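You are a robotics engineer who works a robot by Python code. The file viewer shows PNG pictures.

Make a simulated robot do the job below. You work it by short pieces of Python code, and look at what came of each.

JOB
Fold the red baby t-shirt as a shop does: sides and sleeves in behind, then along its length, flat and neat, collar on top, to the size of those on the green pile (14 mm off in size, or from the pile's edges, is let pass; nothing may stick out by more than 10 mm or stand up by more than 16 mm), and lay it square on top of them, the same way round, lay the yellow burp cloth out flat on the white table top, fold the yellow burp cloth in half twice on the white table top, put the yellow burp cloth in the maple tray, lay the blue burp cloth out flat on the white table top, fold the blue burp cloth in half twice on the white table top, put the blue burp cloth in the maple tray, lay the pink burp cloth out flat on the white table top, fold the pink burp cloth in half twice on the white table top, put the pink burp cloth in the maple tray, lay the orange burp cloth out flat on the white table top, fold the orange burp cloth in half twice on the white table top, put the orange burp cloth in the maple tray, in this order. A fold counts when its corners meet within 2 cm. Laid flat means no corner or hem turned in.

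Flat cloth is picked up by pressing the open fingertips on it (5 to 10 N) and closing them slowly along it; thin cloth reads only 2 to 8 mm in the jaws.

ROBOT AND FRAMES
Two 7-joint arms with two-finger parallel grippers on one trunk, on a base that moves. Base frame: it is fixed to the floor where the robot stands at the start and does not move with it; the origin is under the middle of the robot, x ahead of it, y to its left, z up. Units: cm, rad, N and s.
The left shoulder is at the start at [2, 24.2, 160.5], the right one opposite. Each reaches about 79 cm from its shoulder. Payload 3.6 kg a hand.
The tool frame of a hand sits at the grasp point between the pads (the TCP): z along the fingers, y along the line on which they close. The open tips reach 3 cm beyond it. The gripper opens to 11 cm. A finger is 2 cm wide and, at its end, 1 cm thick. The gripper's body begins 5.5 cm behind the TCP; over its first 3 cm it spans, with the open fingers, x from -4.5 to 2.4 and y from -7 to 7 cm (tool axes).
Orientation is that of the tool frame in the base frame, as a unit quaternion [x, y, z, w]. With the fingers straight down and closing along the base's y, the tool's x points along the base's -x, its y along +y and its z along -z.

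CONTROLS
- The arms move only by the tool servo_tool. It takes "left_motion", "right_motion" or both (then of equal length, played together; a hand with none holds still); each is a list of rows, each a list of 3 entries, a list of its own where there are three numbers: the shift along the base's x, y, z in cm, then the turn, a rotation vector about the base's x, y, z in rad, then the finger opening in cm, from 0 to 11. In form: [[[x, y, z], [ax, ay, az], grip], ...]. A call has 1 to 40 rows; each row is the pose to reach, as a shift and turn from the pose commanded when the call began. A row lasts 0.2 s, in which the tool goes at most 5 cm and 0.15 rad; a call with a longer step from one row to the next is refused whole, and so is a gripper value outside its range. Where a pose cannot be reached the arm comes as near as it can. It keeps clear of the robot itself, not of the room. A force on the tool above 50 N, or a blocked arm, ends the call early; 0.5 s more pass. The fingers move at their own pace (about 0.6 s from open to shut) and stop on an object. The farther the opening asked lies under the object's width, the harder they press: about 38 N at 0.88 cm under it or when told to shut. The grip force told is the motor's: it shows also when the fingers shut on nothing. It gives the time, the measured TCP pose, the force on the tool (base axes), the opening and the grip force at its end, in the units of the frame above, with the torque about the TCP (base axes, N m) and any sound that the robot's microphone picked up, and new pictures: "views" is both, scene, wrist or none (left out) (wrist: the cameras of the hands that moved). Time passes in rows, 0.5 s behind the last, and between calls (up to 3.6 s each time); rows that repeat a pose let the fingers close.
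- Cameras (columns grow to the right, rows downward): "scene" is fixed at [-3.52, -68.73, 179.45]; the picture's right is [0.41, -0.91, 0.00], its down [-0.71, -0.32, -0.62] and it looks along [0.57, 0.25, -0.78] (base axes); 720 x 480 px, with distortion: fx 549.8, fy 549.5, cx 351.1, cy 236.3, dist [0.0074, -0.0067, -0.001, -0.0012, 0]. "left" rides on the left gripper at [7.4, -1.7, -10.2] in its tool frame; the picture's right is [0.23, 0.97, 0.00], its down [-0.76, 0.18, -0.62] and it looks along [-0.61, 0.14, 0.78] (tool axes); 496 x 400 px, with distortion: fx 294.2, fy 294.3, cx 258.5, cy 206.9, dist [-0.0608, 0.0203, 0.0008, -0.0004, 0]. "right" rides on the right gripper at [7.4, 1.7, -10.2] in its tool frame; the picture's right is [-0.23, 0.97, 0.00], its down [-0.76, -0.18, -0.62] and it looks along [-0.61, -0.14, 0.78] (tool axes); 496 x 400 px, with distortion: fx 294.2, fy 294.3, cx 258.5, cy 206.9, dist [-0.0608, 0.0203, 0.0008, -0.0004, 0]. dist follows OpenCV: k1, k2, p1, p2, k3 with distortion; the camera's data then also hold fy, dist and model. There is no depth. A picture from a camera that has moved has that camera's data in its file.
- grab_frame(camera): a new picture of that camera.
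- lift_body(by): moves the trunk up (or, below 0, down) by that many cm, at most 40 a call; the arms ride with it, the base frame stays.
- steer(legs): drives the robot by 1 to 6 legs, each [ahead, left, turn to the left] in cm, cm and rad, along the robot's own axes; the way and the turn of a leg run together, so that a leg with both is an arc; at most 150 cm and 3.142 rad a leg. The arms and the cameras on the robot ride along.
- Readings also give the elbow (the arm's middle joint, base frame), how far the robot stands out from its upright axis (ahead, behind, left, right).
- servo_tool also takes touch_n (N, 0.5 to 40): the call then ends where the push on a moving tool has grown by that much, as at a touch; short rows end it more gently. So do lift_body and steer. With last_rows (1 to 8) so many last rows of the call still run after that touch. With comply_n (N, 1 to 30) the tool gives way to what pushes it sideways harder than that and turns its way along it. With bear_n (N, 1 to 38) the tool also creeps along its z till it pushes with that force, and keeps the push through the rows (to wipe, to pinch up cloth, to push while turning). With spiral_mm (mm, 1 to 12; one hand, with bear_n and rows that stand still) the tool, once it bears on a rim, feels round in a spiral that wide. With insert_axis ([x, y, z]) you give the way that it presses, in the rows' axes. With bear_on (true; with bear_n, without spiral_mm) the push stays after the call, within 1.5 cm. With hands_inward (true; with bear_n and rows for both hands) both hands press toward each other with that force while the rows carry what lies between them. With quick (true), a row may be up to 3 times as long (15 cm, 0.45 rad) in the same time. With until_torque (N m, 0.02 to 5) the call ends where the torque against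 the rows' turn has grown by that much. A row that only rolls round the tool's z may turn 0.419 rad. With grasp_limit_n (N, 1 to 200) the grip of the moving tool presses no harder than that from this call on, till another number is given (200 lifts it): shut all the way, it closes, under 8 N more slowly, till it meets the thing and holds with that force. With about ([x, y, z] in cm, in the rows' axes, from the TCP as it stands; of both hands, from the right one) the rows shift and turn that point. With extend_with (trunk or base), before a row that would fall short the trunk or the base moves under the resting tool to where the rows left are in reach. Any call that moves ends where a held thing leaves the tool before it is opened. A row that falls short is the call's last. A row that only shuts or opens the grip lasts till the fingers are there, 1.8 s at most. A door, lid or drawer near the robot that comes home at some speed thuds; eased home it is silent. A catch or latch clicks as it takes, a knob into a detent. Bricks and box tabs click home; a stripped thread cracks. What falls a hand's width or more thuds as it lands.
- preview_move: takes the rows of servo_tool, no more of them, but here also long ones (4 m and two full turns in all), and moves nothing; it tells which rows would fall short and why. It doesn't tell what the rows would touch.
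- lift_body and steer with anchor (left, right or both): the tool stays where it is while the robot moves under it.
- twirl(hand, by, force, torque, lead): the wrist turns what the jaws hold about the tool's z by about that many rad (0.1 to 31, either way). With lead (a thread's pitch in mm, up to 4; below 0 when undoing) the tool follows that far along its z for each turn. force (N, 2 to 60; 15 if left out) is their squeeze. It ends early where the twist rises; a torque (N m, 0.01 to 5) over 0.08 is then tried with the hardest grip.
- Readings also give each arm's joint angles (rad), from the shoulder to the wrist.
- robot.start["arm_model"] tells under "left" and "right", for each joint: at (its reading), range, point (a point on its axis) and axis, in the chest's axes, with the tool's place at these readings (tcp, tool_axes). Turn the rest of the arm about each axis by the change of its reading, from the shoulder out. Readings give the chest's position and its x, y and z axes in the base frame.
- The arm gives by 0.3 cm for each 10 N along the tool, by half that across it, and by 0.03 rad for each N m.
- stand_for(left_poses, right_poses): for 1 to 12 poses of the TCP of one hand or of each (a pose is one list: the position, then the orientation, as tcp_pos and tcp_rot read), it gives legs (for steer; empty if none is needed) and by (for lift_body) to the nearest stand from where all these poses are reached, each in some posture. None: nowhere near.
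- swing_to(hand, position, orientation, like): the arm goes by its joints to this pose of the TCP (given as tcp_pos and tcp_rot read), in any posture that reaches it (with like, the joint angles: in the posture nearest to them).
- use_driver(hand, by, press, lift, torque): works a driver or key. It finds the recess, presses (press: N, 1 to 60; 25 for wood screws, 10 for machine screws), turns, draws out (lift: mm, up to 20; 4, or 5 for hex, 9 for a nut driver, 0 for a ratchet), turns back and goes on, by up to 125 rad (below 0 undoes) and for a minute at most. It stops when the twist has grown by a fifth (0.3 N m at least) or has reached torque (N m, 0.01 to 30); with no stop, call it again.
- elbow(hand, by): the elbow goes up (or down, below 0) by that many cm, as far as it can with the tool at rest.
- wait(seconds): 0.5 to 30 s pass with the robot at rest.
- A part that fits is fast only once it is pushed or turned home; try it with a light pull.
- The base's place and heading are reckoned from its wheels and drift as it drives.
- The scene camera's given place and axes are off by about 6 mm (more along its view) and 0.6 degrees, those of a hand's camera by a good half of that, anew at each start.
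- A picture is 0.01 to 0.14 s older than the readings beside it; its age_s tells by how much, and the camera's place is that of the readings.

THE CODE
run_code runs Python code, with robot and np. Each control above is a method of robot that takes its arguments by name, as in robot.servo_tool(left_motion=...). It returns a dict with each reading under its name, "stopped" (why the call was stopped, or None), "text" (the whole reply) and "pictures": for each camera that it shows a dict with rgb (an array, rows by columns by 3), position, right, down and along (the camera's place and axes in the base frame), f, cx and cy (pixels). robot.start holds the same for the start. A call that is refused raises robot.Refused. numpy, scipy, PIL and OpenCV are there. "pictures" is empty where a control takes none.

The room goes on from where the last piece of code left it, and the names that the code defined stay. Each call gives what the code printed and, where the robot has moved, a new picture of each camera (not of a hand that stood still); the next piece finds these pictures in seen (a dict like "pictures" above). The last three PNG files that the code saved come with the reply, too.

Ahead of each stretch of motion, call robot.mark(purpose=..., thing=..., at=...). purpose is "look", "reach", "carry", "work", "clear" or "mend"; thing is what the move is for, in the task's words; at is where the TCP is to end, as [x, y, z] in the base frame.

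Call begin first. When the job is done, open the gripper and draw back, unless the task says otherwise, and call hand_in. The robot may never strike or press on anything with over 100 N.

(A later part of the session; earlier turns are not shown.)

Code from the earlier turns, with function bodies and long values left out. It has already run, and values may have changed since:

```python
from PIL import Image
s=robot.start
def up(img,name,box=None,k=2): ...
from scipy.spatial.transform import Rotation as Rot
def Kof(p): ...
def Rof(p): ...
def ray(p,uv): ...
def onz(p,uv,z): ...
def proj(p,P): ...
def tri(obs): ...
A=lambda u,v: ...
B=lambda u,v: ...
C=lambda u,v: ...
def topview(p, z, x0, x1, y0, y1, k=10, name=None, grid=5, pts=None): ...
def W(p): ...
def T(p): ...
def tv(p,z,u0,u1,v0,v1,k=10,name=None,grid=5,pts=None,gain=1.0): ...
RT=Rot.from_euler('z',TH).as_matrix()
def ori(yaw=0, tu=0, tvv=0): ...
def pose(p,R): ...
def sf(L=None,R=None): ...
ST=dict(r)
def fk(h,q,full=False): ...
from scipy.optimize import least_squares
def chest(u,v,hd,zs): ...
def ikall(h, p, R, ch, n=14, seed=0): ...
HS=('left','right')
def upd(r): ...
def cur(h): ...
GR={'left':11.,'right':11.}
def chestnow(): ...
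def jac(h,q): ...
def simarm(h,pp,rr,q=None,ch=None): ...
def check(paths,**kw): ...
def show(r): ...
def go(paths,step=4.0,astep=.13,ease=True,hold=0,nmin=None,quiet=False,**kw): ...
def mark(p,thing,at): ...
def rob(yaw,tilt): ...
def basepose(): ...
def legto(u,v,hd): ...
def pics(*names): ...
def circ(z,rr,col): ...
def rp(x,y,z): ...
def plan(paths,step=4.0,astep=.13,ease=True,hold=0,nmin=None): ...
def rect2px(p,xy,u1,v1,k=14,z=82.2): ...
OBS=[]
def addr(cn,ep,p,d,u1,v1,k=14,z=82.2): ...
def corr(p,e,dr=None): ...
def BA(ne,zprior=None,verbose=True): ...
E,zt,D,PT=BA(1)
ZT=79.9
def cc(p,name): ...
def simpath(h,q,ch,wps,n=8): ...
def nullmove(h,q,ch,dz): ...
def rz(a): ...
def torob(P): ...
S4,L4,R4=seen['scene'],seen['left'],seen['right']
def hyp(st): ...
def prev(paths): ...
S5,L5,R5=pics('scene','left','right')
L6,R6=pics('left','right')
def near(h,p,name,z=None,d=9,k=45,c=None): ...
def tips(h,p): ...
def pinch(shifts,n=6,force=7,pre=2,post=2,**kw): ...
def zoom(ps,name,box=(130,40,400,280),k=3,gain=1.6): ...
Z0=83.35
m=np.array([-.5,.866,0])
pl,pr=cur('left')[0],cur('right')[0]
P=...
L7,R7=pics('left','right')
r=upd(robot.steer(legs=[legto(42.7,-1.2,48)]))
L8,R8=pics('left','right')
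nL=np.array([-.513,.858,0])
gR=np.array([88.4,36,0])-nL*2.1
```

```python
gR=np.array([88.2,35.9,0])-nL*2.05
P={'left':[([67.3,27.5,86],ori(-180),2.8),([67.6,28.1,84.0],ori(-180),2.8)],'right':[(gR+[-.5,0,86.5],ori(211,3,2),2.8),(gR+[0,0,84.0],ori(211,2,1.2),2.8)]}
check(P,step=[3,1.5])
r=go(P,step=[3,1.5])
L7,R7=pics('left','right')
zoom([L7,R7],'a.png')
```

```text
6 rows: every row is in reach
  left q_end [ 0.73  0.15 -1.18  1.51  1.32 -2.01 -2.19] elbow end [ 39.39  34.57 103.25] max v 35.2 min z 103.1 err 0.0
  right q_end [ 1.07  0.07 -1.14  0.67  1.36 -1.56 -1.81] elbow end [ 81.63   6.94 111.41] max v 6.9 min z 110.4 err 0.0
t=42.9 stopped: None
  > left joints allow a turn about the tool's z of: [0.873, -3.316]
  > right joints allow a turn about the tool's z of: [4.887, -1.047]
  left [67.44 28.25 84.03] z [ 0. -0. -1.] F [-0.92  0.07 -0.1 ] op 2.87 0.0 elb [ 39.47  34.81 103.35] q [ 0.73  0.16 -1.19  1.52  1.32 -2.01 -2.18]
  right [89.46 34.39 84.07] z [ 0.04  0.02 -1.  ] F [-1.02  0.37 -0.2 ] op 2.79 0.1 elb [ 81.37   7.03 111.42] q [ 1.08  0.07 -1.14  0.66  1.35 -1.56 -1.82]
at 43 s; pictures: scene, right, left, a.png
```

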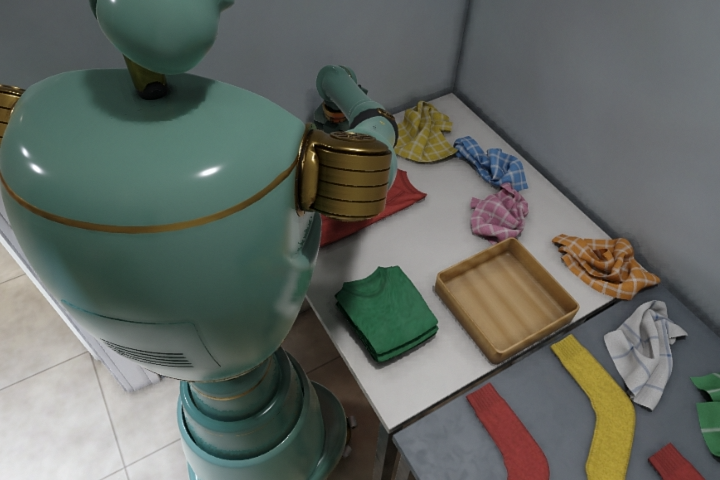

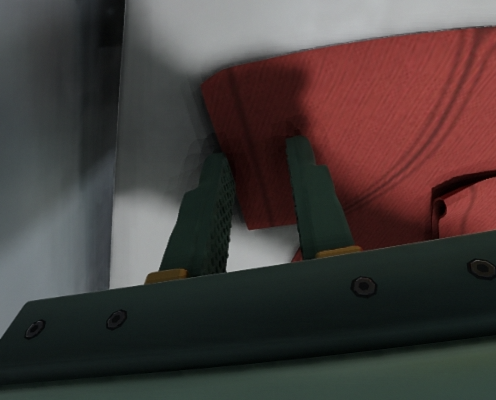

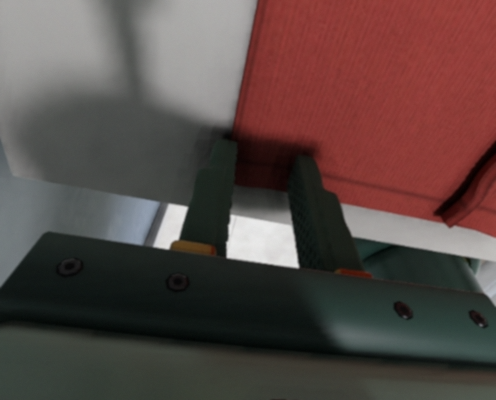

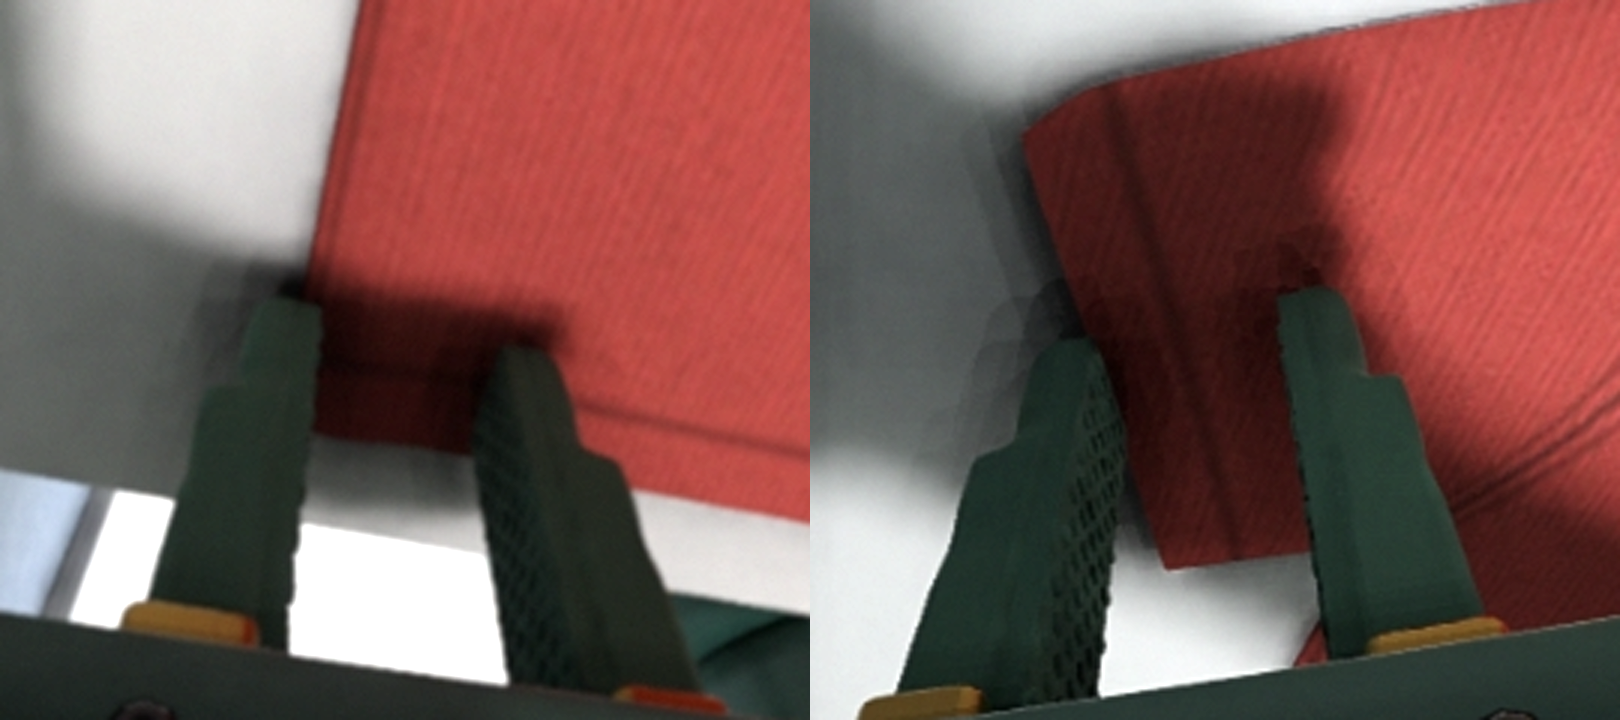

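```python
def pinch(shifts,pre=None,n=6,force=7,npre=3,post=2,quiet=False,**kw):
    rows={}
    for h,sh in shifts.items():
        g0=GR[h];p0=np.array(pre[h],float) if pre else np.zeros(3)
        rw=[[list(map(float,W(p0*[1,1,(.5 if i==0 else 1)]))),[0,0,0],float(g0)] for i in range(npre)]
        for i in range(1,n+1):
            g=g0*(1-i/n);f=min(1,(g0-g)/max(g0-.5,.1))
            rw.append([list(map(float,W(p0+np.array(sh,float)*f))),[0,0,0],float(g)])
        rows[h+'_motion']=rw+[rw[-1]]*post;GR[h]=0.
    r=upd(robot.servo_tool(**rows,bear_n=force,views='none',**kw))
    if not quiet: show(r)
    return r
def show(r):
    print('t=%.1f'%r['clock'],'stopped:',r['stopped'])
    for l in r['text'].split('\n'):
        if not any(l.startswith(k) for k in('clock','left_','right_','trunk travel','robot x','stands out','chest ','left joints allow','right joints allow')): print('  >',l)
    for h in HS:
        R=RT.T@Rot.from_quat(r[h+'_tcp_rot']).as_matrix()
        print(' ',h,T(r[h+'_tcp_pos']),'z',R[:,2],'F',T(r[h+'_force']),'op',r[h+'_opening'],r[h+'_grip_force'],'elb',T(r[h+'_elbow']),'q',np.array(r[h+'_joint angles']))
mark('work','red baby t-shirt',[67.5,22,84.6])
r=pinch({'left':[0,-1.1,0],'right':-nL*1.1},pre={'left':[0.1,-.25,-.55],'right':-nL*.35+[0,0,-.55]})
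L7,R7=pics('left','right')
zoom([L7,R7],'a.png')
```

```text
t=50.1 stopped: None
  left [67.69 26.7  83.21] z [ 0.01 -0.   -1.  ] F [-0.71  0.97  7.8 ] op 0.5 3.9 elb [ 39.84  34.21 102.98] q [ 0.72  0.14 -1.21  1.51  1.29 -1.99 -2.18]
  right [90.27 33.13 83.24] z [ 0.04  0.03 -1.  ] F [0.19 1.26 4.3 ] op 0.48 8.2 elb [ 82.42   6.05 110.73] q [ 1.05  0.1  -1.13  0.69  1.34 -1.54 -1.84]
at 50 s; pictures: scene, right, left, a.png
```

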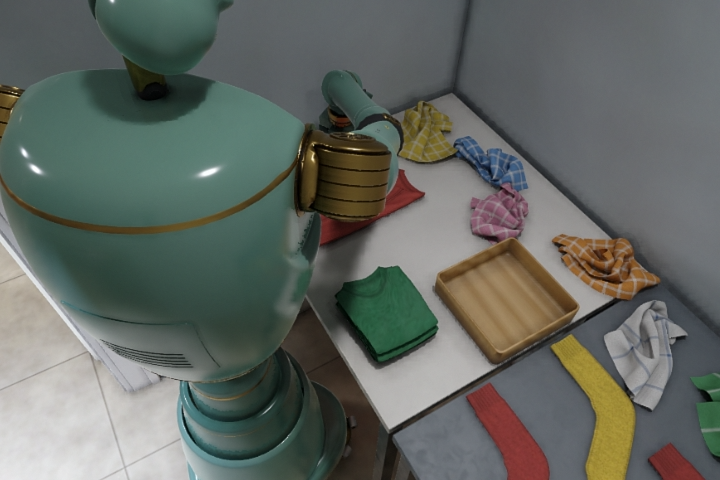

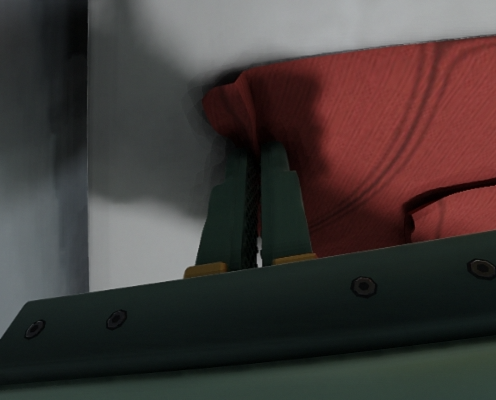

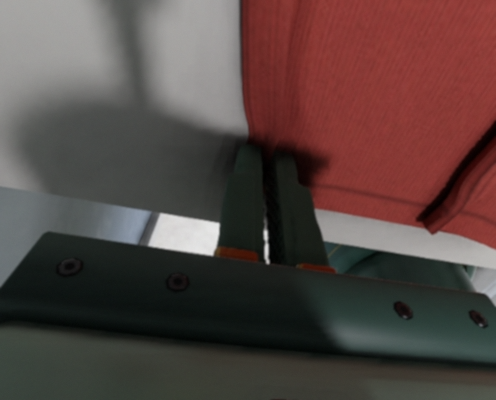

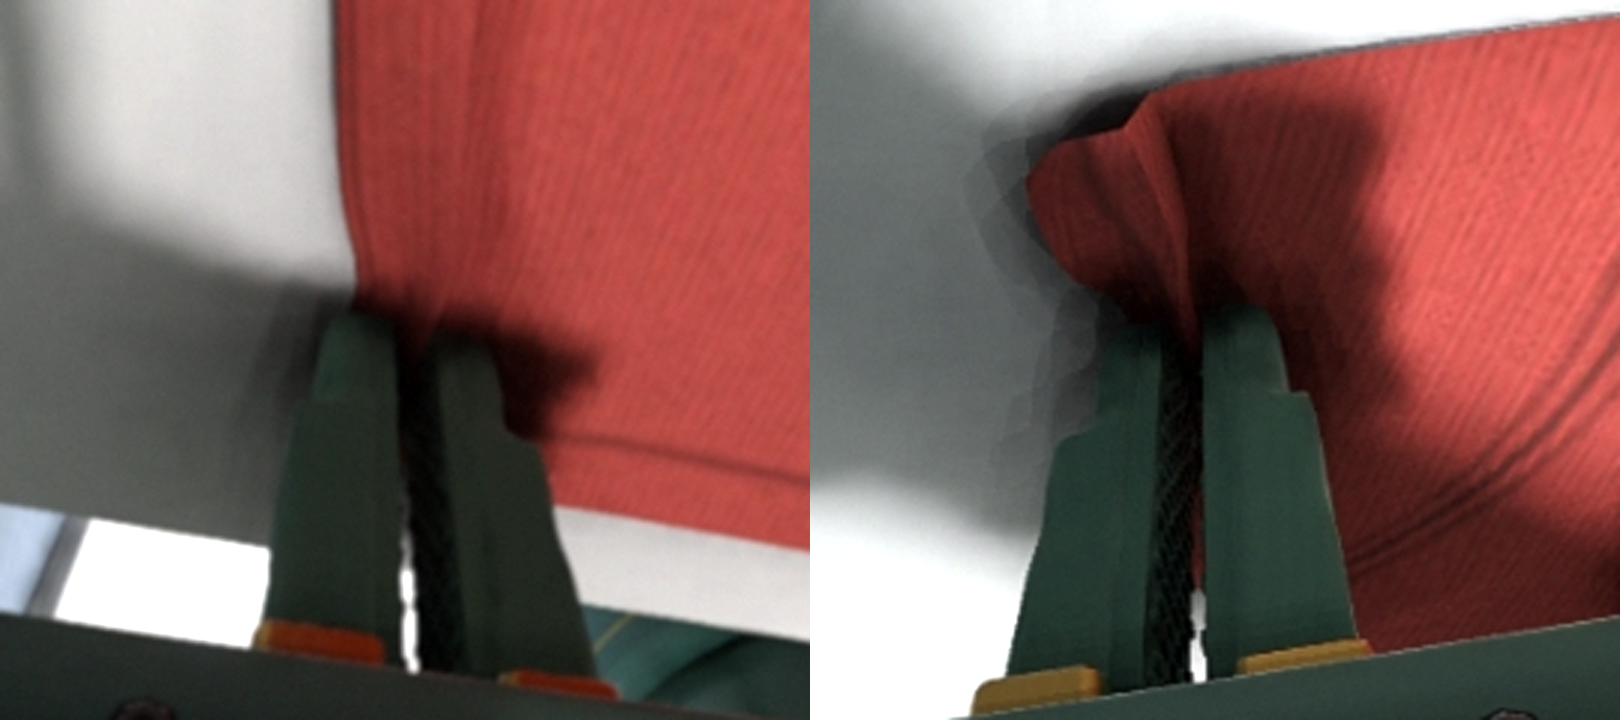

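```python
P={'left':[([67.6,26.4,Z0+1.4],ori(-180),0),([67.6,25.2,Z0+2.2],ori(-180),0),([67.6,24.2,Z0+1.9],ori(-180),0),([67.6,23.6,Z0+1.3],ori(-180),0)],
   'right':[([90.2,30.6,Z0+4.4],ori(196),0),([90.2,25.3,Z0+7.7],ori(180),0),([90.2,20.6,Z0+5.6],ori(165),0),([90.1,17.9,Z0+2.1],ori(150),0)]}
check(P,step=2.0,astep=.1)
r=go(P,step=2.0,astep=.1)
L7,R7=pics('left','right')
zoom([L7,R7],'a.png',(0,0,496,290),2,1.5)
Image.fromarray(np.hstack([near('left',L7,None,k=24,d=14,z=80.7),near('right',R7,None,k=24,d=14,z=80.7)])).save('b.png')
```

```text
14 rows: every row is in reach
  left q_end [ 0.71  0.1  -1.24  1.57  1.33 -2.07 -2.04] elbow end [ 40.28  33.13 102.8 ] max v 34.3 min z 102.8 err 0.0
  right q_end [ 0.8   0.64 -1.06  1.56  1.49 -1.8  -0.45] elbow end [ 88.88 -10.73 108.54] max v 5.6 min z 108.5 err 0.0
t=53.4 stopped: None
  left [67.53 23.71 84.34] z [-0.01  0.   -1.  ] F [0.91 0.79 0.  ] op 0.34 38.2 elb [ 40.21  33.24 103.07] q [ 0.72  0.1  -1.25  1.57  1.34 -2.07 -2.04]
  right [90.25 17.83 85.2 ] z [-0.01 -0.   -1.  ] F [ 0.16  0.12 -0.5 ] op 0.44 7.7 elb [ 88.87 -10.99 108.63] q [ 0.8   0.64 -1.06  1.55  1.49 -1.8  -0.45]
at 53 s; pictures: scene, right, left, a.png, b.png
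```

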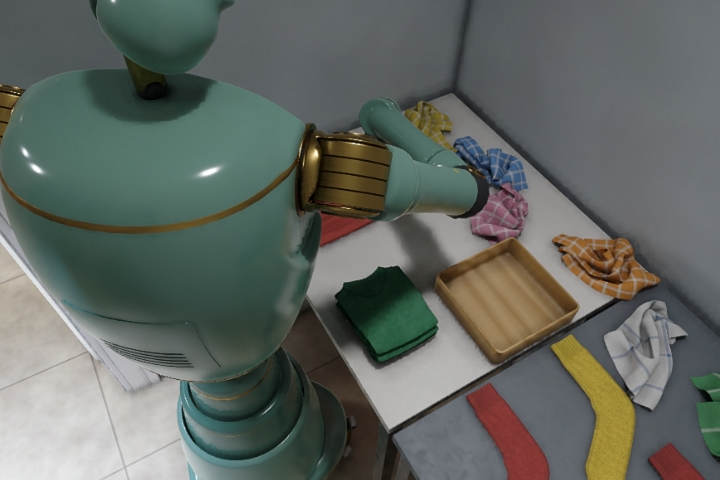

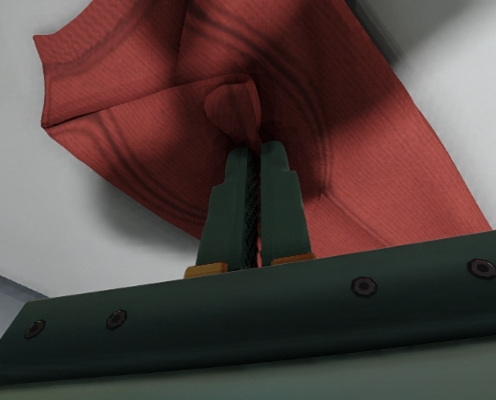

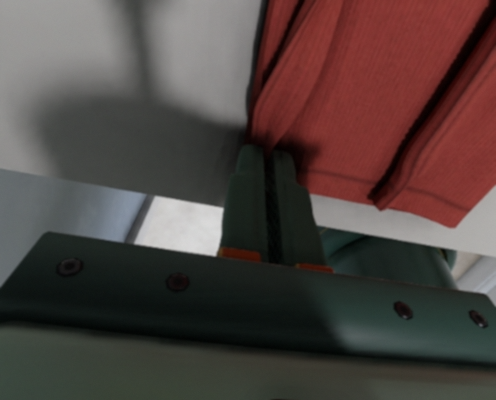

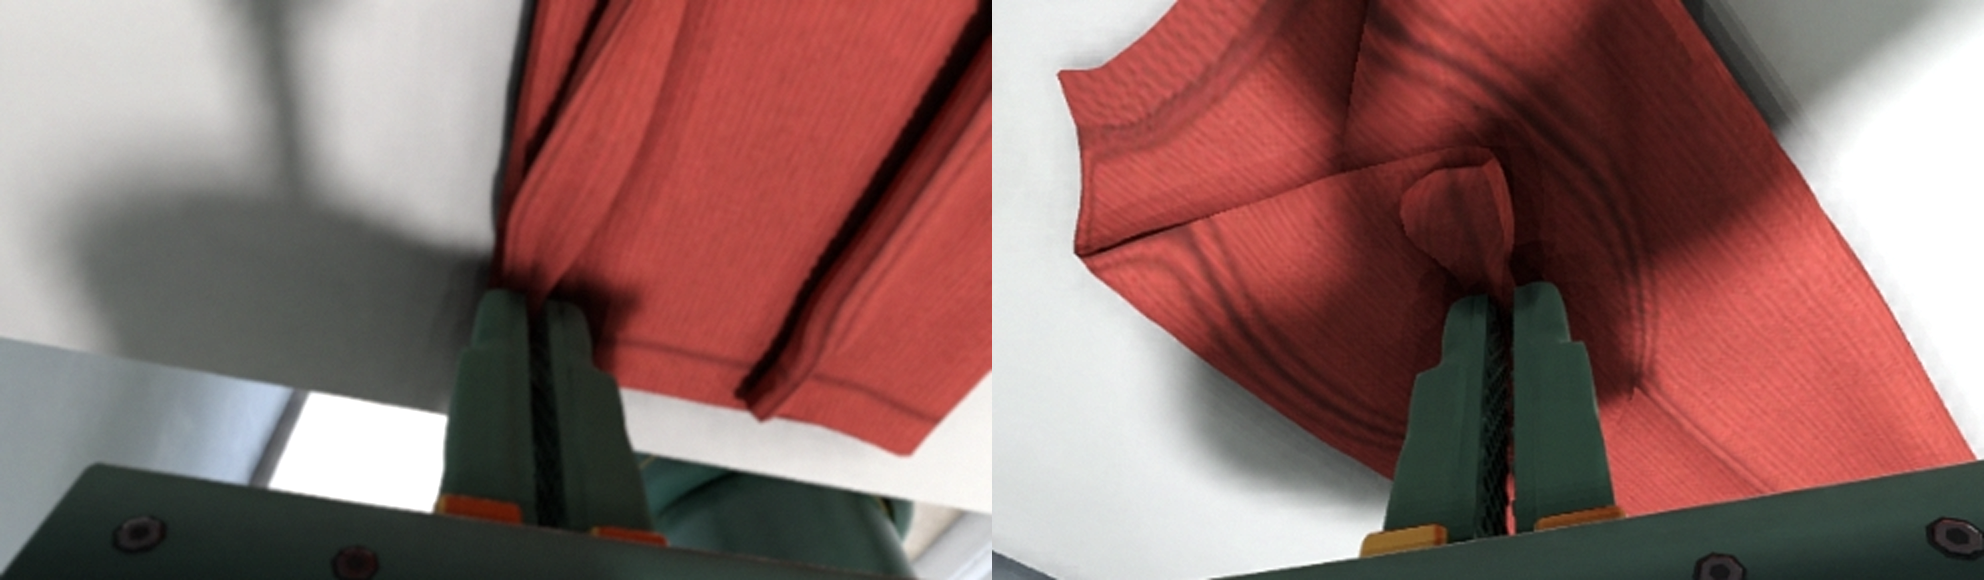

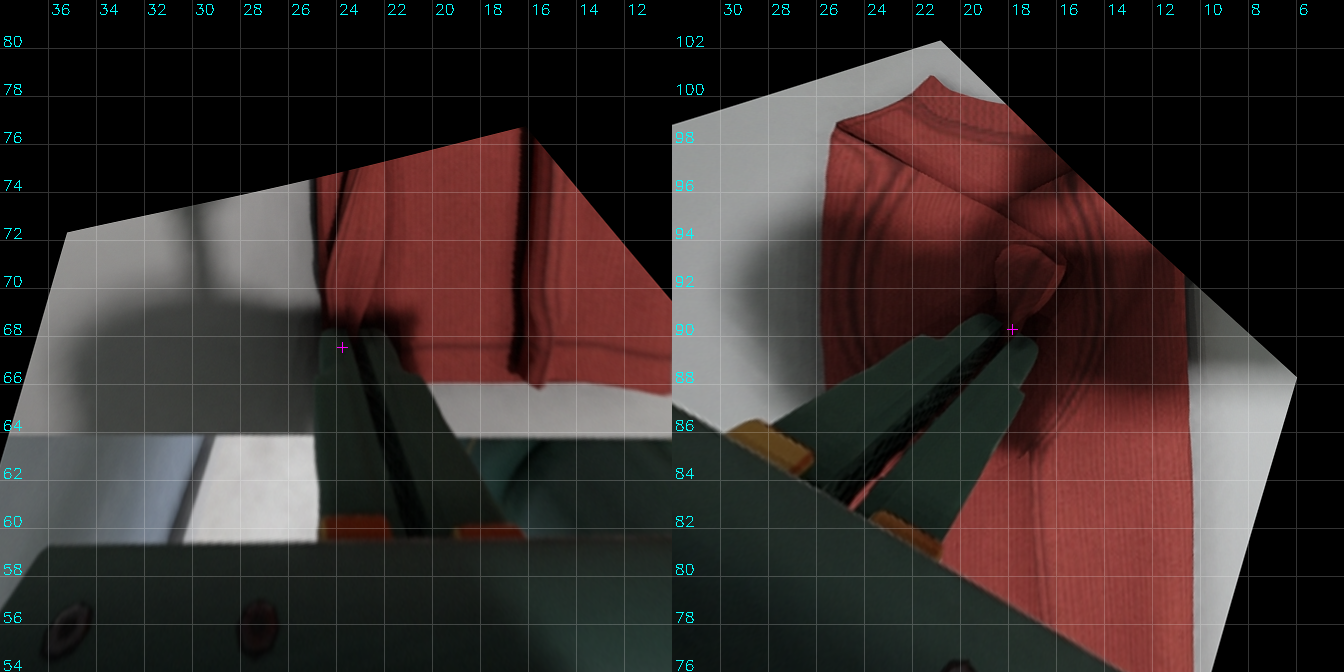

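```python
mark('clear','red baby t-shirt',[68,19,89])
pl,pr=cur('left')[0],cur('right')[0];m=np.array([-.5,-.866,0])
P={'left':[(pl+[0,-1.1,.1],ori(-180),2.4),(pl+[0,-1.4,-.12],ori(-180),2.4),(pl+[0,-4.5,-.15],ori(-180),2.4),(pl+[1,-5,4.5],ori(-180,3),2.8)],
   'right':[(pr+m*1.5+[0,0,.1],ori(150),3.2),(pr+m*1.9+[0,0,-.25],ori(150),3.2),(pr+m*5.3+[0,0,-.3],ori(150),3.2),(pr+m*5.3+[1,0,7],ori(150,8,0),2.8)]}
check(P,step=[.4,.6,.9,3])
r=go(P,step=[.4,.6,.9,3],ease=False)
L7,R7=pics('left','right')
zoom([L7,R7],'a.png',(0,0,496,290),2,1.5)
Image.fromarray(np.hstack([near('left',L7,None,k=24,d=14,z=80.7),near('right',R7,None,k=24,d=14,z=80.7,c=[88,17])])).save('b.png')
```

```text
13 rows: every row is in reach
  left q_end [ 0.73  0.03 -1.28  1.69  1.4  -2.21 -1.82] elbow end [ 42.2   31.87 103.07] max v 33.2 min z 102.1 err 0.0
  right q_end [ 0.83  0.83 -1.09  1.96  1.55 -2.01 -0.12] elbow end [ 91.15 -15.23 111.62] max v -10.8 min z 108.4 err 0.0
t=56.6 stopped: None
  left [68.63 18.76 88.82] z [ 0.06  0.   -1.  ] F [-0.12  0.16 -0.8 ] op 2.84 0.1 elb [ 42.24  31.67 102.85] q [ 0.73  0.03 -1.28  1.7   1.41 -2.22 -1.81]
  right [88.56 13.27 92.25] z [ 0.14 -0.   -0.99] F [ 1.3  -0.41 -0.1 ] op 2.84 0.1 elb [ 91.28 -15.33 111.41] q [ 0.83  0.84 -1.1   1.97  1.56 -2.   -0.12]
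at 57 s; pictures: scene, right, left, a.png, b.png
```

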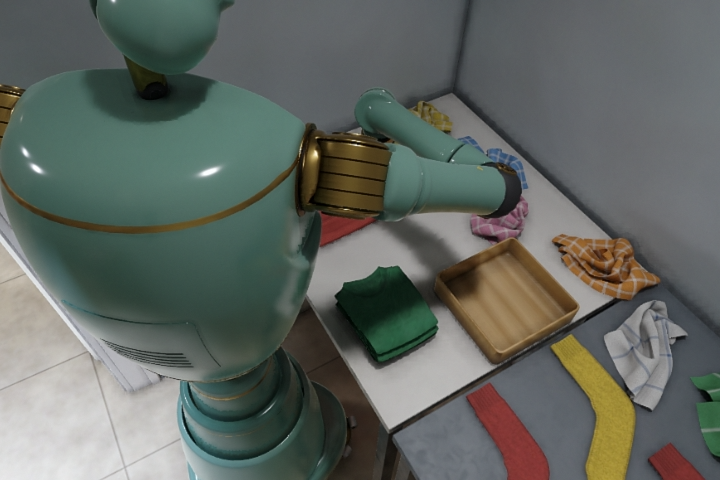

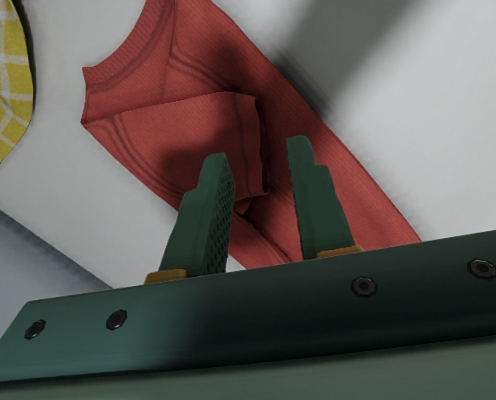

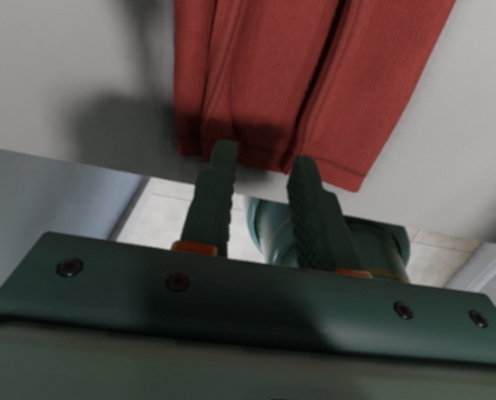

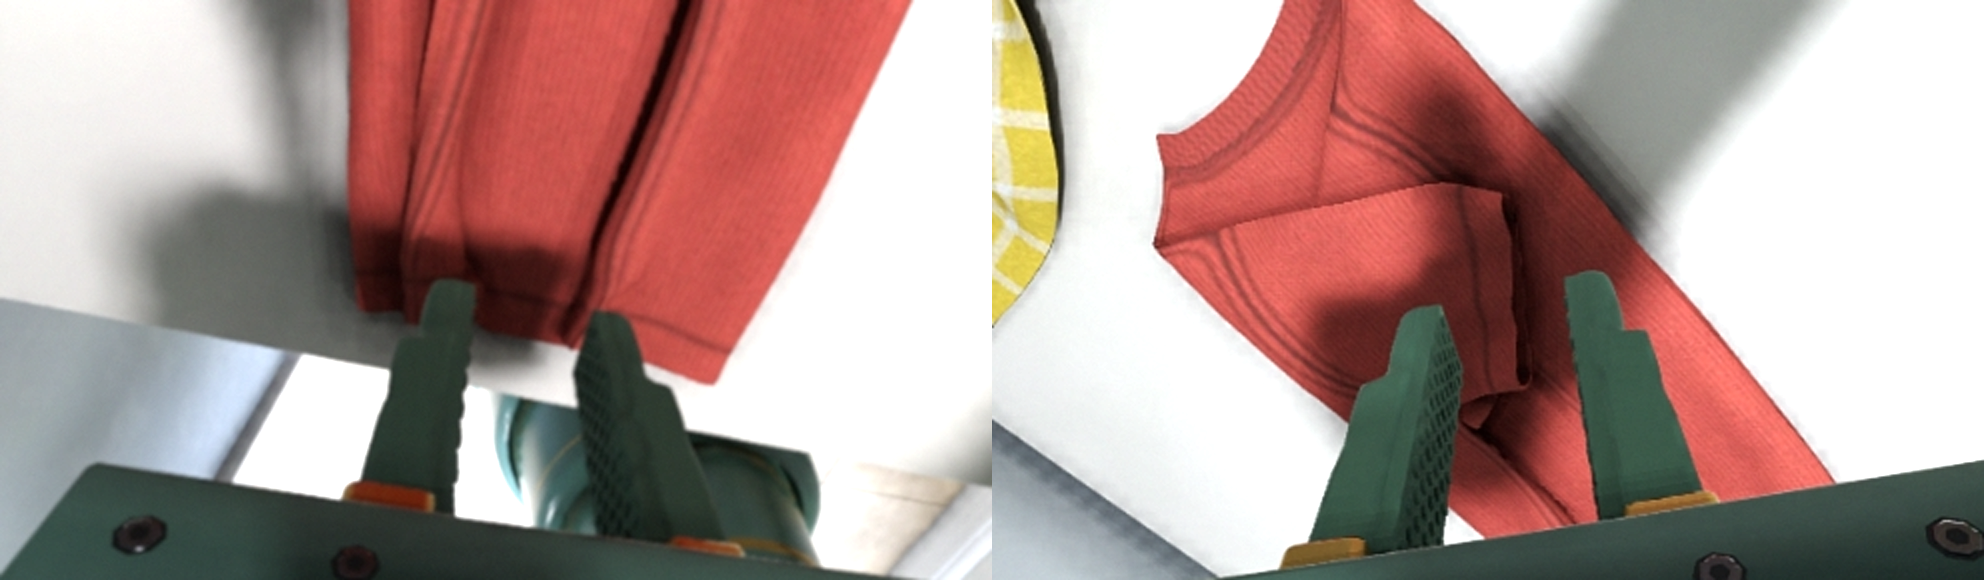

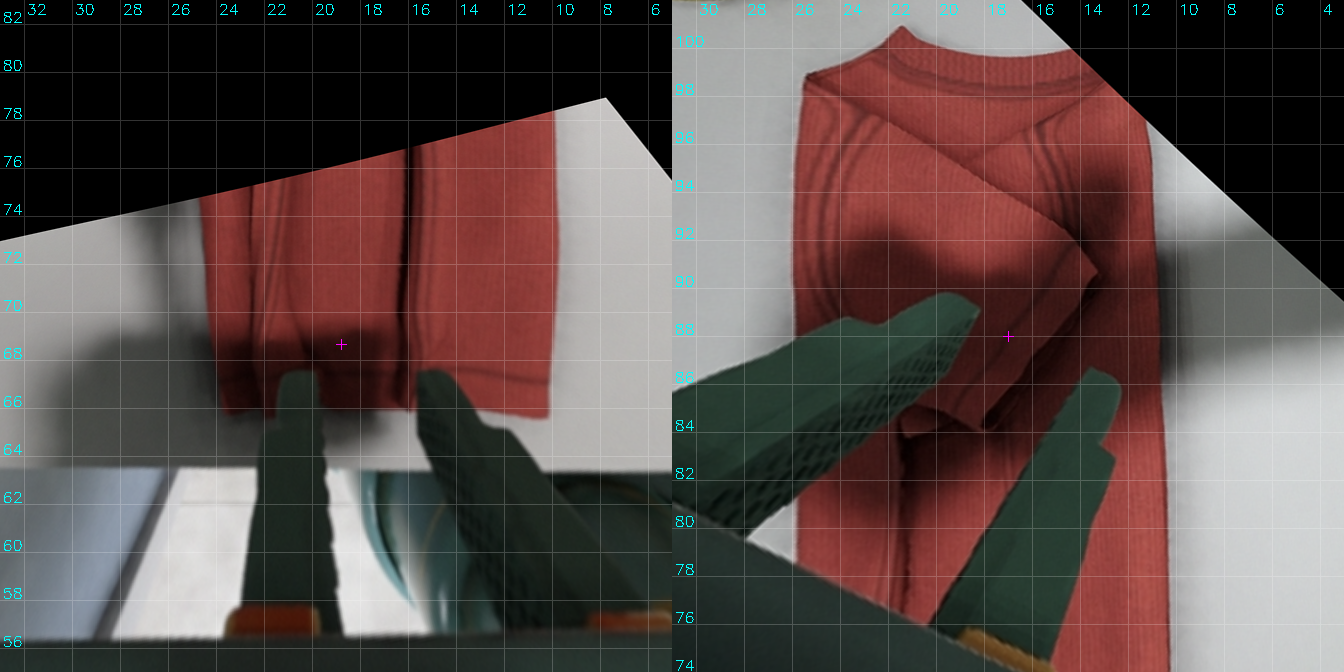

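```python
def chest_at(st,dz=0):
    o,Rc=chestnow();b,hd=basepose();Rz_=rz(st[2]-hd).as_matrix()
    return Rz_@(o-[b[0],b[1],0])+[st[0],st[1],dz],Rz_@Rc
st=(30,-3,16);ch=chest_at(st)
OL=lambda t=0:ori(-90,t,-12);OR=lambda t=0:ori(90,t,12)
a=simpath('left',ST['left_joint angles'],ch,[([67.5,22,88],OL()),([67.5,22,83.5],OL()),([55,22,86],OL(10)),([62,22,90],OL(15)),([74,22,91],OL(10))])
b_=simpath('right',ST['right_joint angles'],ch,[([67.5,12,88],OR()),([67.5,12,83.5],OR()),([55,12,86],OR(10)),([62,12,90],OR(15)),([74,12,91],OR(10))])
ch=chest_at((39,-3,16))
a=simpath('left',a,ch,[([84,22.5,86],OL()),([88,22.5,84],OL(-10))])
b_=simpath('right',b_,ch,[([84,12.5,86],OR()),([88,12.5,84],OR(-10))])
```

```text
left [67.5 22.  88. ] q [ 0.62  0.45 -0.78  1.66  1.55 -2.02 -0.4 ] elb [ 41.04  37.35 103.76] maxv 37.4 minz 102.8 err 0.0
   left [67.5 22.  83.5] q [ 0.57  0.4  -0.77  1.54  1.41 -1.89 -0.55] elb [ 40.3   35.84 102.44] maxv 37.2 minz 102.4 err 0.0
   left [55. 22. 86.] q [ 0.17  0.72 -0.71  2.16  1.2  -1.72 -0.43] elb [ 27.18  41.24 103.15] maxv 41.2 minz 102.0 err 0.0
   left [62. 22. 90.] q [ 0.36  0.63 -0.7   2.09  1.27 -1.8  -0.41] elb [ 32.53  40.3  102.81] maxv 41.1 minz 102.8 err 0.0
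   left [74. 22. 91.] q [ 0.7   0.37 -0.73  1.57  1.41 -1.9  -0.52] elb [ 43.95  35.9  104.61] maxv 39.9 minz 102.8 err 0.0
   right [67.5 12.  88. ] q [ 0.8   0.13 -1.19  1.55  1.31 -1.82  0.46] elb [ 62.43 -20.38 104.74] maxv -20.4 minz 104.7 err 0.0
   right [67.5 12.  83.5] q [ 0.75  0.11 -1.21  1.43  1.19 -1.67  0.34] elb [ 61.06 -20.12 103.6 ] maxv -20.1 minz 103.6 err 0.0
   right [55. 12. 86.] q [ 0.59  0.08 -1.4   1.81  0.97 -1.99  0.84] elb [ 56.33 -20.23 100.38] maxv -20.2 minz 100.4 err 0.0
   right [62. 12. 90.] q [ 0.7   0.11 -1.3   1.82  1.05 -2.05  0.79] elb [ 59.63 -20.21 102.48] maxv -20.2 minz 100.6 err 0.0
   right [74. 12. 91.] q [ 0.87  0.13 -1.13  1.51  1.2  -1.82  0.4 ] elb [ 63.97 -19.92 106.37] maxv -19.9 minz 103.0 err 0.0
   left [84.  22.5 86. ] q [ 0.77  0.26 -0.76  1.23  1.44 -1.91 -0.66] elb [ 55.86  33.21 105.3 ] maxv 35.6 minz 104.7 err 0.0
   left [88.  22.5 84. ] q [ 1.07 -0.04 -0.77  0.4   1.4  -1.77 -1.02] elb [ 64.09  25.93 112.23] maxv 32.6 minz 105.7 err 0.0
   right [84.  12.5 86. ] q [ 0.86  0.06 -1.09  1.21  1.28 -1.67  0.15] elb [ 72.33 -17.88 106.28] maxv -17.9 minz 106.2 err 0.0
   right [88.  12.5 84. ] q [ 0.98 -0.1  -0.99  0.67  1.43 -1.59 -0.23] elb [ 73.11 -12.7  109.71] maxv -12.7 minz 106.5 err 0.0
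at 57 s; pictures: none, as the robot has not moved
```

```python
st=(30,-7,20);ch=chest_at(st)
a=simpath('left',ST['left_joint angles'],ch,[([67.5,22,88],OL())])
a=nullmove('left',a,ch,-2.5)
a=simpath('left',a,ch,[([67.5,22,83.5],OL()),([55,22,86],OL(10)),([62,22,90],OL(15)),([74,22,91],OL(10))])
b_=simpath('right',ST['right_joint angles'],ch,[([67.5,12,88],OR()),([67.5,12,83.5],OR()),([55,12,86],OR(10)),([62,12,90],OR(15)),([74,12,91],OR(10))])
print('no null');a=simpath('left',ST['left_joint angles'],ch,[([67.5,22,88],OL()),([67.5,22,83.5],OL()),([55,22,86],OL(10)),([62,22,90],OL(15)),([74,22,91],OL(10))])
f=hyp(st)
Lw=[([67.5,22,88],OL()),([67.5,22,83.5],OL()),([55,22,86],OL(10)),([62,22,90],OL(15)),([74,22,91],OL(10))]
Rw=[([67.5,12,88],OR()),([67.5,12,83.5],OR()),([55,12,86],OR(10)),([62,12,90],OR(15)),([74,12,91],OR(10))]
prev({'left':[f(*a) for a in Lw],'right':[f(*a) for a in Rw]})
```

```text
left [67.5 22.  88. ] q [ 0.68  0.42 -0.78  1.55  1.57 -2.02 -0.53] elb [ 39.74  33.88 104.48] maxv 33.9 minz 103.0 err 0.0
   null left [ 0.58  0.31 -0.57  1.55  1.51 -2.2  -0.54] [ 39.25  30.42 102.11]
   left [67.5 22.  83.5] q [ 0.53  0.27 -0.57  1.43  1.35 -2.04 -0.71] elb [ 38.74  29.11 101.23] maxv 30.2 minz 101.2 err 0.0
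   left [55. 22. 86.] q [ 0.09  0.55 -0.45  2.08  1.27 -1.91 -0.65] elb [ 23.87  32.73 100.33] maxv 32.7 minz 99.8 err 0.0
   left [62. 22. 90.] q [ 0.29  0.47 -0.47  2.    1.32 -1.97 -0.61] elb [ 29.97  32.33 100.22] maxv 32.7 minz 100.1 err 0.0
   left [74. 22. 91.] q [ 0.68  0.23 -0.54  1.46  1.35 -2.03 -0.69] elb [ 42.57  29.34 103.51] maxv 32.1 minz 100.4 err 0.0
   right [67.5 12.  88. ] q [ 0.82  0.09 -1.18  1.47  1.29 -1.79  0.49] elb [ 63.58 -20.59 105.2 ] maxv -20.6 minz 105.2 err 0.0
   right [67.5 12.  83.5] q [ 0.77  0.07 -1.2   1.35  1.18 -1.64  0.37] elb [ 62.26 -20.34 104.13] maxv -20.3 minz 104.1 err 0.0
   right [55. 12. 86.] q [ 0.62  0.01 -1.39  1.71  0.97 -1.97  0.88] elb [ 57.6  -20.08 101.03] maxv -20.1 minz 101.0 err 0.0
   right [62. 12. 90.] q [ 0.73  0.05 -1.3   1.72  1.04 -2.03  0.83] elb [ 60.88 -20.19 103.1 ] maxv -20.1 minz 101.3 err 0.0
   right [74. 12. 91.] q [ 0.89  0.09 -1.13  1.43  1.18 -1.81  0.44] elb [ 65.18 -20.24 106.93] maxv -20.2 minz 103.6 err 0.0
no null
   left [67.5 22.  88. ] q [ 0.68  0.42 -0.78  1.55  1.57 -2.02 -0.53] elb [ 39.74  33.88 104.48] maxv 33.9 minz 103.0 err 0.0
   left [67.5 22.  83.5] q [ 0.63  0.38 -0.77  1.43  1.44 -1.89 -0.68] elb [ 39.29  32.33 103.2 ] maxv 33.7 minz 103.2 err 0.0
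   left [55. 22. 86.] q [ 0.23  0.73 -0.67  2.08  1.28 -1.71 -0.58] elb [ 25.24  37.61 103.63] maxv 37.6 minz 102.5 err 0.0
   left [62. 22. 90.] q [ 0.41  0.63 -0.67  2.    1.34 -1.78 -0.55] elb [ 30.7   36.82 103.34] maxv 37.5 minz 103.3 err 0.0
   left [74. 22. 91.] q [ 0.76  0.34 -0.73  1.46  1.43 -1.88 -0.66] elb [ 42.78  32.48 105.51] maxv 36.4 minz 103.3 err 0.0
every row is in reach
at 57 s; pictures: scene
```

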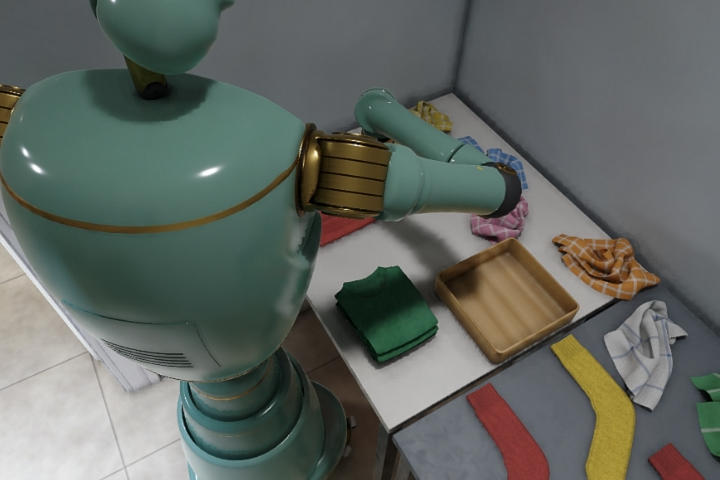

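```python
mark('reach','red baby t-shirt',[67.8,22,83.8])
r=upd(robot.steer(legs=[legto(30,-7,20)]));show(r);print(basepose())
S9,L9,R9=pics('scene','left','right')
P={'left':[([66,12,90],ori(-135,3,-6),3.0),([67.8,22,87.5],OL(),3.0)],'right':[([72,-2,92],ori(105,4,6),3.0),([67.8,12.2,87.5],OR(),3.0)]}
check(P)
```

```text
t=58.7 stopped: None
  left [62.25 -1.77 88.93] z [ 0.05 -0.02 -1.  ] F [-0.32 -0.24 -0.4 ] op 2.84 0.1 elb [ 45.28  22.31 102.94] q [ 0.73  0.03 -1.28  1.7   1.41 -2.22 -1.81]
  right [ 77.26 -16.18  92.27] z [ 0.12 -0.06 -0.99] F [-0.6 -0.2 -0.4] op 2.84 0.1 elb [ 65.95 -42.16 111.63] q [ 0.83  0.84 -1.1   1.97  1.55 -2.   -0.12]
(array([30.25, -7.08]), np.float64(20.29259017731079))
19 rows: every row is in reach
  left q_end [ 0.66  0.4  -0.76  1.53  1.55 -2.03 -0.55] elbow end [ 39.87  33.31 104.09] max v 33.3 min z 103.1 err 0.0
  right q_end [ 0.82  0.09 -1.18  1.45  1.28 -1.77  0.47] elbow end [ 63.65 -20.38 105.17] max v -20.4 min z 105.2 err 0.0
at 59 s; pictures: scene, right, left
```

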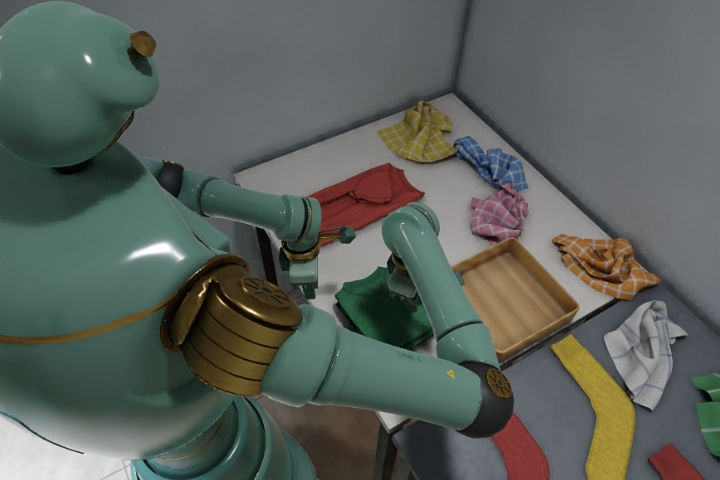

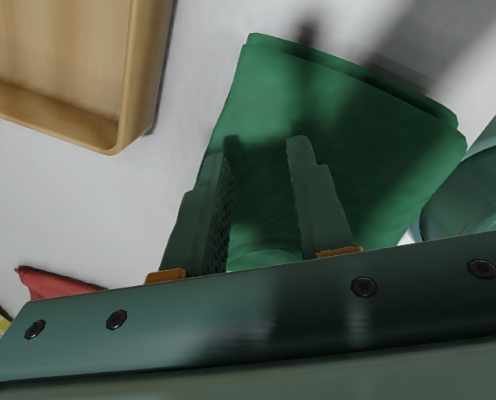

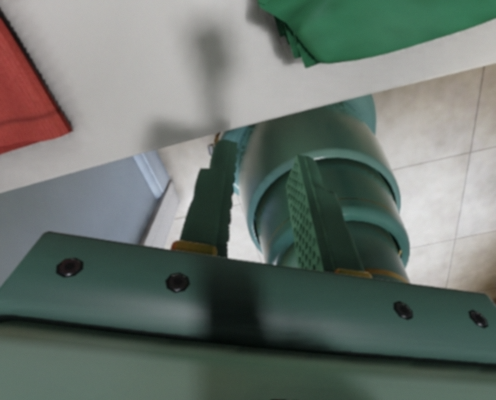

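```python
def addc(cn,ep,p,d,u1,v1,k,z):
    for n,xy in d.items(): OBS.append((cn,ep,p,n,rect2px(cc(p,cn),xy,u1,v1,k,z)))
addc('left',1,L4,dict(hemR=(433,685)),100,25,20,80.25)
addc('right',1,R4,dict(nR=(151,167),cRhi=(492,368),cRlo=(398,507),pitR=(329,473)),110,20,20,80.25)
addc('left',2,L5,dict(pitL=(196,368),pitR=(738,374),cRlo=(810,407),cRhi=(904,260)),105,40,20,80.25)
addc('right',2,R5,dict(nL=(169,269),nR=(354,271),cRhi=(698,467),cRlo=(604,616)),115,30,20,80.25)
addc('left',2,L6,dict(hemR=(410,353)),76,15,35,80.3)
addc('right',2,R6,dict(cRhi=(453,220),pitR=(167,415)),98,8,35,80.3)
def toolcam(h):
    p=s['pictures'][h];R=Rot.from_quat(s[h+'_tcp_rot']).as_matrix();q=dict(p)
    q['position']=R.T@(p['position']-np.array(s[h+'_tcp_pos']))
    for k in('right','down','along'): q[k]=R.T@p[k]
    return q
TC={h:toolcam(h) for h in HS};print(TC['left']['position'],TC['right']['position'])
TIP={'left':np.array([(900+431.5)/5-.5,(550+194)/5-.5]),'right':np.array([(900+378.5)/5-.5,(550+179.5)/5-.5])}
def BA2():
    ne=2;names=sorted({o[3] for o in OBS});X0=[W(PT[n]) for n in names]
    flat={n:.35 for n in 'hemL hemR pitR cRlo cRhi nR nL cLhi cLlo pitL'.split()};flat.update({n:0 for n in names if n.startswith('t')})
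    def unpack(x): return {'scene':x[0:6],'left':x[6:12],'right':x[12:18]},x[18],x[19:19+3*ne].reshape(ne,3),x[19+3*ne:].reshape(-1,3)
    def f(x):
        E,zt,D,X=unpack(x);Dall=np.r_[D,np.zeros((1,3))];res=[]
        for cn,ep,p,n,uv in OBS: res+=list((proj(corr(p,E[cn],Dall[ep]),X[names.index(n)])-uv)/(.6 if ep<2 else 1.))
        for h in HS: res+=list((proj(corr(TC[h],E[h]),[.92,0,3])-TIP[h])/[.7,1.5])
        res+=list(E['scene']/[.4,.4,.8,.007,.007,.007])+list(E['left']/[.25,.25,.35,.004,.004,.004])+list(E['right']/[.25,.25,.35,.004,.004,.004])
        res+=list((np.diff(Dall,axis=0)/[.8,.8,.01]).ravel())
        for n in names:
            if n in flat: res.append((X[names.index(n),2]-zt-flat[n])/.12)
        res.append((zt-79.95)/.1)
        return np.array(res)
    o=least_squares(f,np.r_[E['scene'],E['left'],E['right'],ZT,np.zeros(6),np.ravel(X0)],loss='soft_l1',x_scale='jac');E2,zt,D2,X=unpack(o.x)
    print('rms',np.sqrt(np.mean(o.fun[:2*len(OBS)]**2)),'tips',o.fun[2*len(OBS):2*len(OBS)+4],'zt',zt,'drift',D2*[1,1,57.3])
    for k,v in E2.items(): print(k,v[:3],np.degrees(v[3:]))
    print({n:T(p).round(1).tolist() for n,p in zip(names,X)})
    return E2,zt,D2,dict(zip(names,T(X)))
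E,zt,D,PT=BA2();DR=D[0].copy();ZT=float(zt)
mark('reach','red baby t-shirt',[67.8,22,83.8])
r=go(P,quiet=True);r=upd(robot.elbow(hand='left',by=-2.2));show(r)
L7,R7=pics('left','right')
Image.fromarray(np.hstack([near('left',L7,None,k=28,d=12,z=80.8,c=[70,17]),near('right',R7,None,k=28,d=12,z=80.8,c=[70,17])])).save('b.png')
tv(cc(S9,'scene'),80.9,62,106,-6,38,20,'a.png',grid=2,gain=1.3);
```

```text
[  7.35  -1.67 -10.1 ] [  7.46   1.68 -10.09]
rms 0.7755193870479652 tips [-0.29  0.2  -0.02 -0.1 ] zt 79.93569069868357 drift [[-0.25 -0.25 -0.03]
 [-0.1  -0.07  0.21]]
scene [0.48 0.24 0.36] [-0.1   0.74  0.41]
left [-0.36  0.   -0.07] [0.35 0.54 0.35]
right [-0.    0.05  0.43] [ 0.02 -0.11 -0.05]
{'cLhi': [92.1, 38.3, 80.3], 'cLlo': [84.9, 33.9, 80.3], 'cRhi': [91.7, -4.9, 80.3], 'cRlo': [84.4, -0.3, 80.3], 'hemL': [65.9, 30.4, 80.3], 'hemR': [65.6, 3.5, 80.2], 'nL': [101.4, 21.2, 80.3], 'nR': [101.2, 12.0, 80.3], 'pitL': [86.4, 30.3, 80.3], 'pitR': [86.1, 3.2, 80.2], 'pk': [110.0, 5.2, 80.2], 'pn': [77.4, -3.5, 84.9], 'sA': [83.3, -34.3, 80.2], 'sB': [77.5, -34.3, 80.3], 'tFL': [62.9, 42.0, 79.9], 'tFR': [62.1, -32.0, 79.9], 'yA': [103.9, -34.5, 80.6], 'yB': [98.1, -34.5, 80.5]}
t=64.3 stopped: None
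  left [67.7  22.22 87.61] z [ 0.   -0.21 -0.98] F [-0.72 -0.03 -0.5 ] op 2.96 0.0 elb [ 39.42  30.77 102.19] q [ 0.59  0.32 -0.59  1.54  1.5  -2.17 -0.56]
  right [67.72 12.32 87.39] z [-0.    0.21 -0.98] F [ 0.2 -0.1 -0.6] op 2.93 0.0 elb [ 63.66 -20.51 105.35] q [ 0.83  0.09 -1.19  1.45  1.28 -1.77  0.47]
at 64 s; pictures: scene, right, left, b.png, a.png
```

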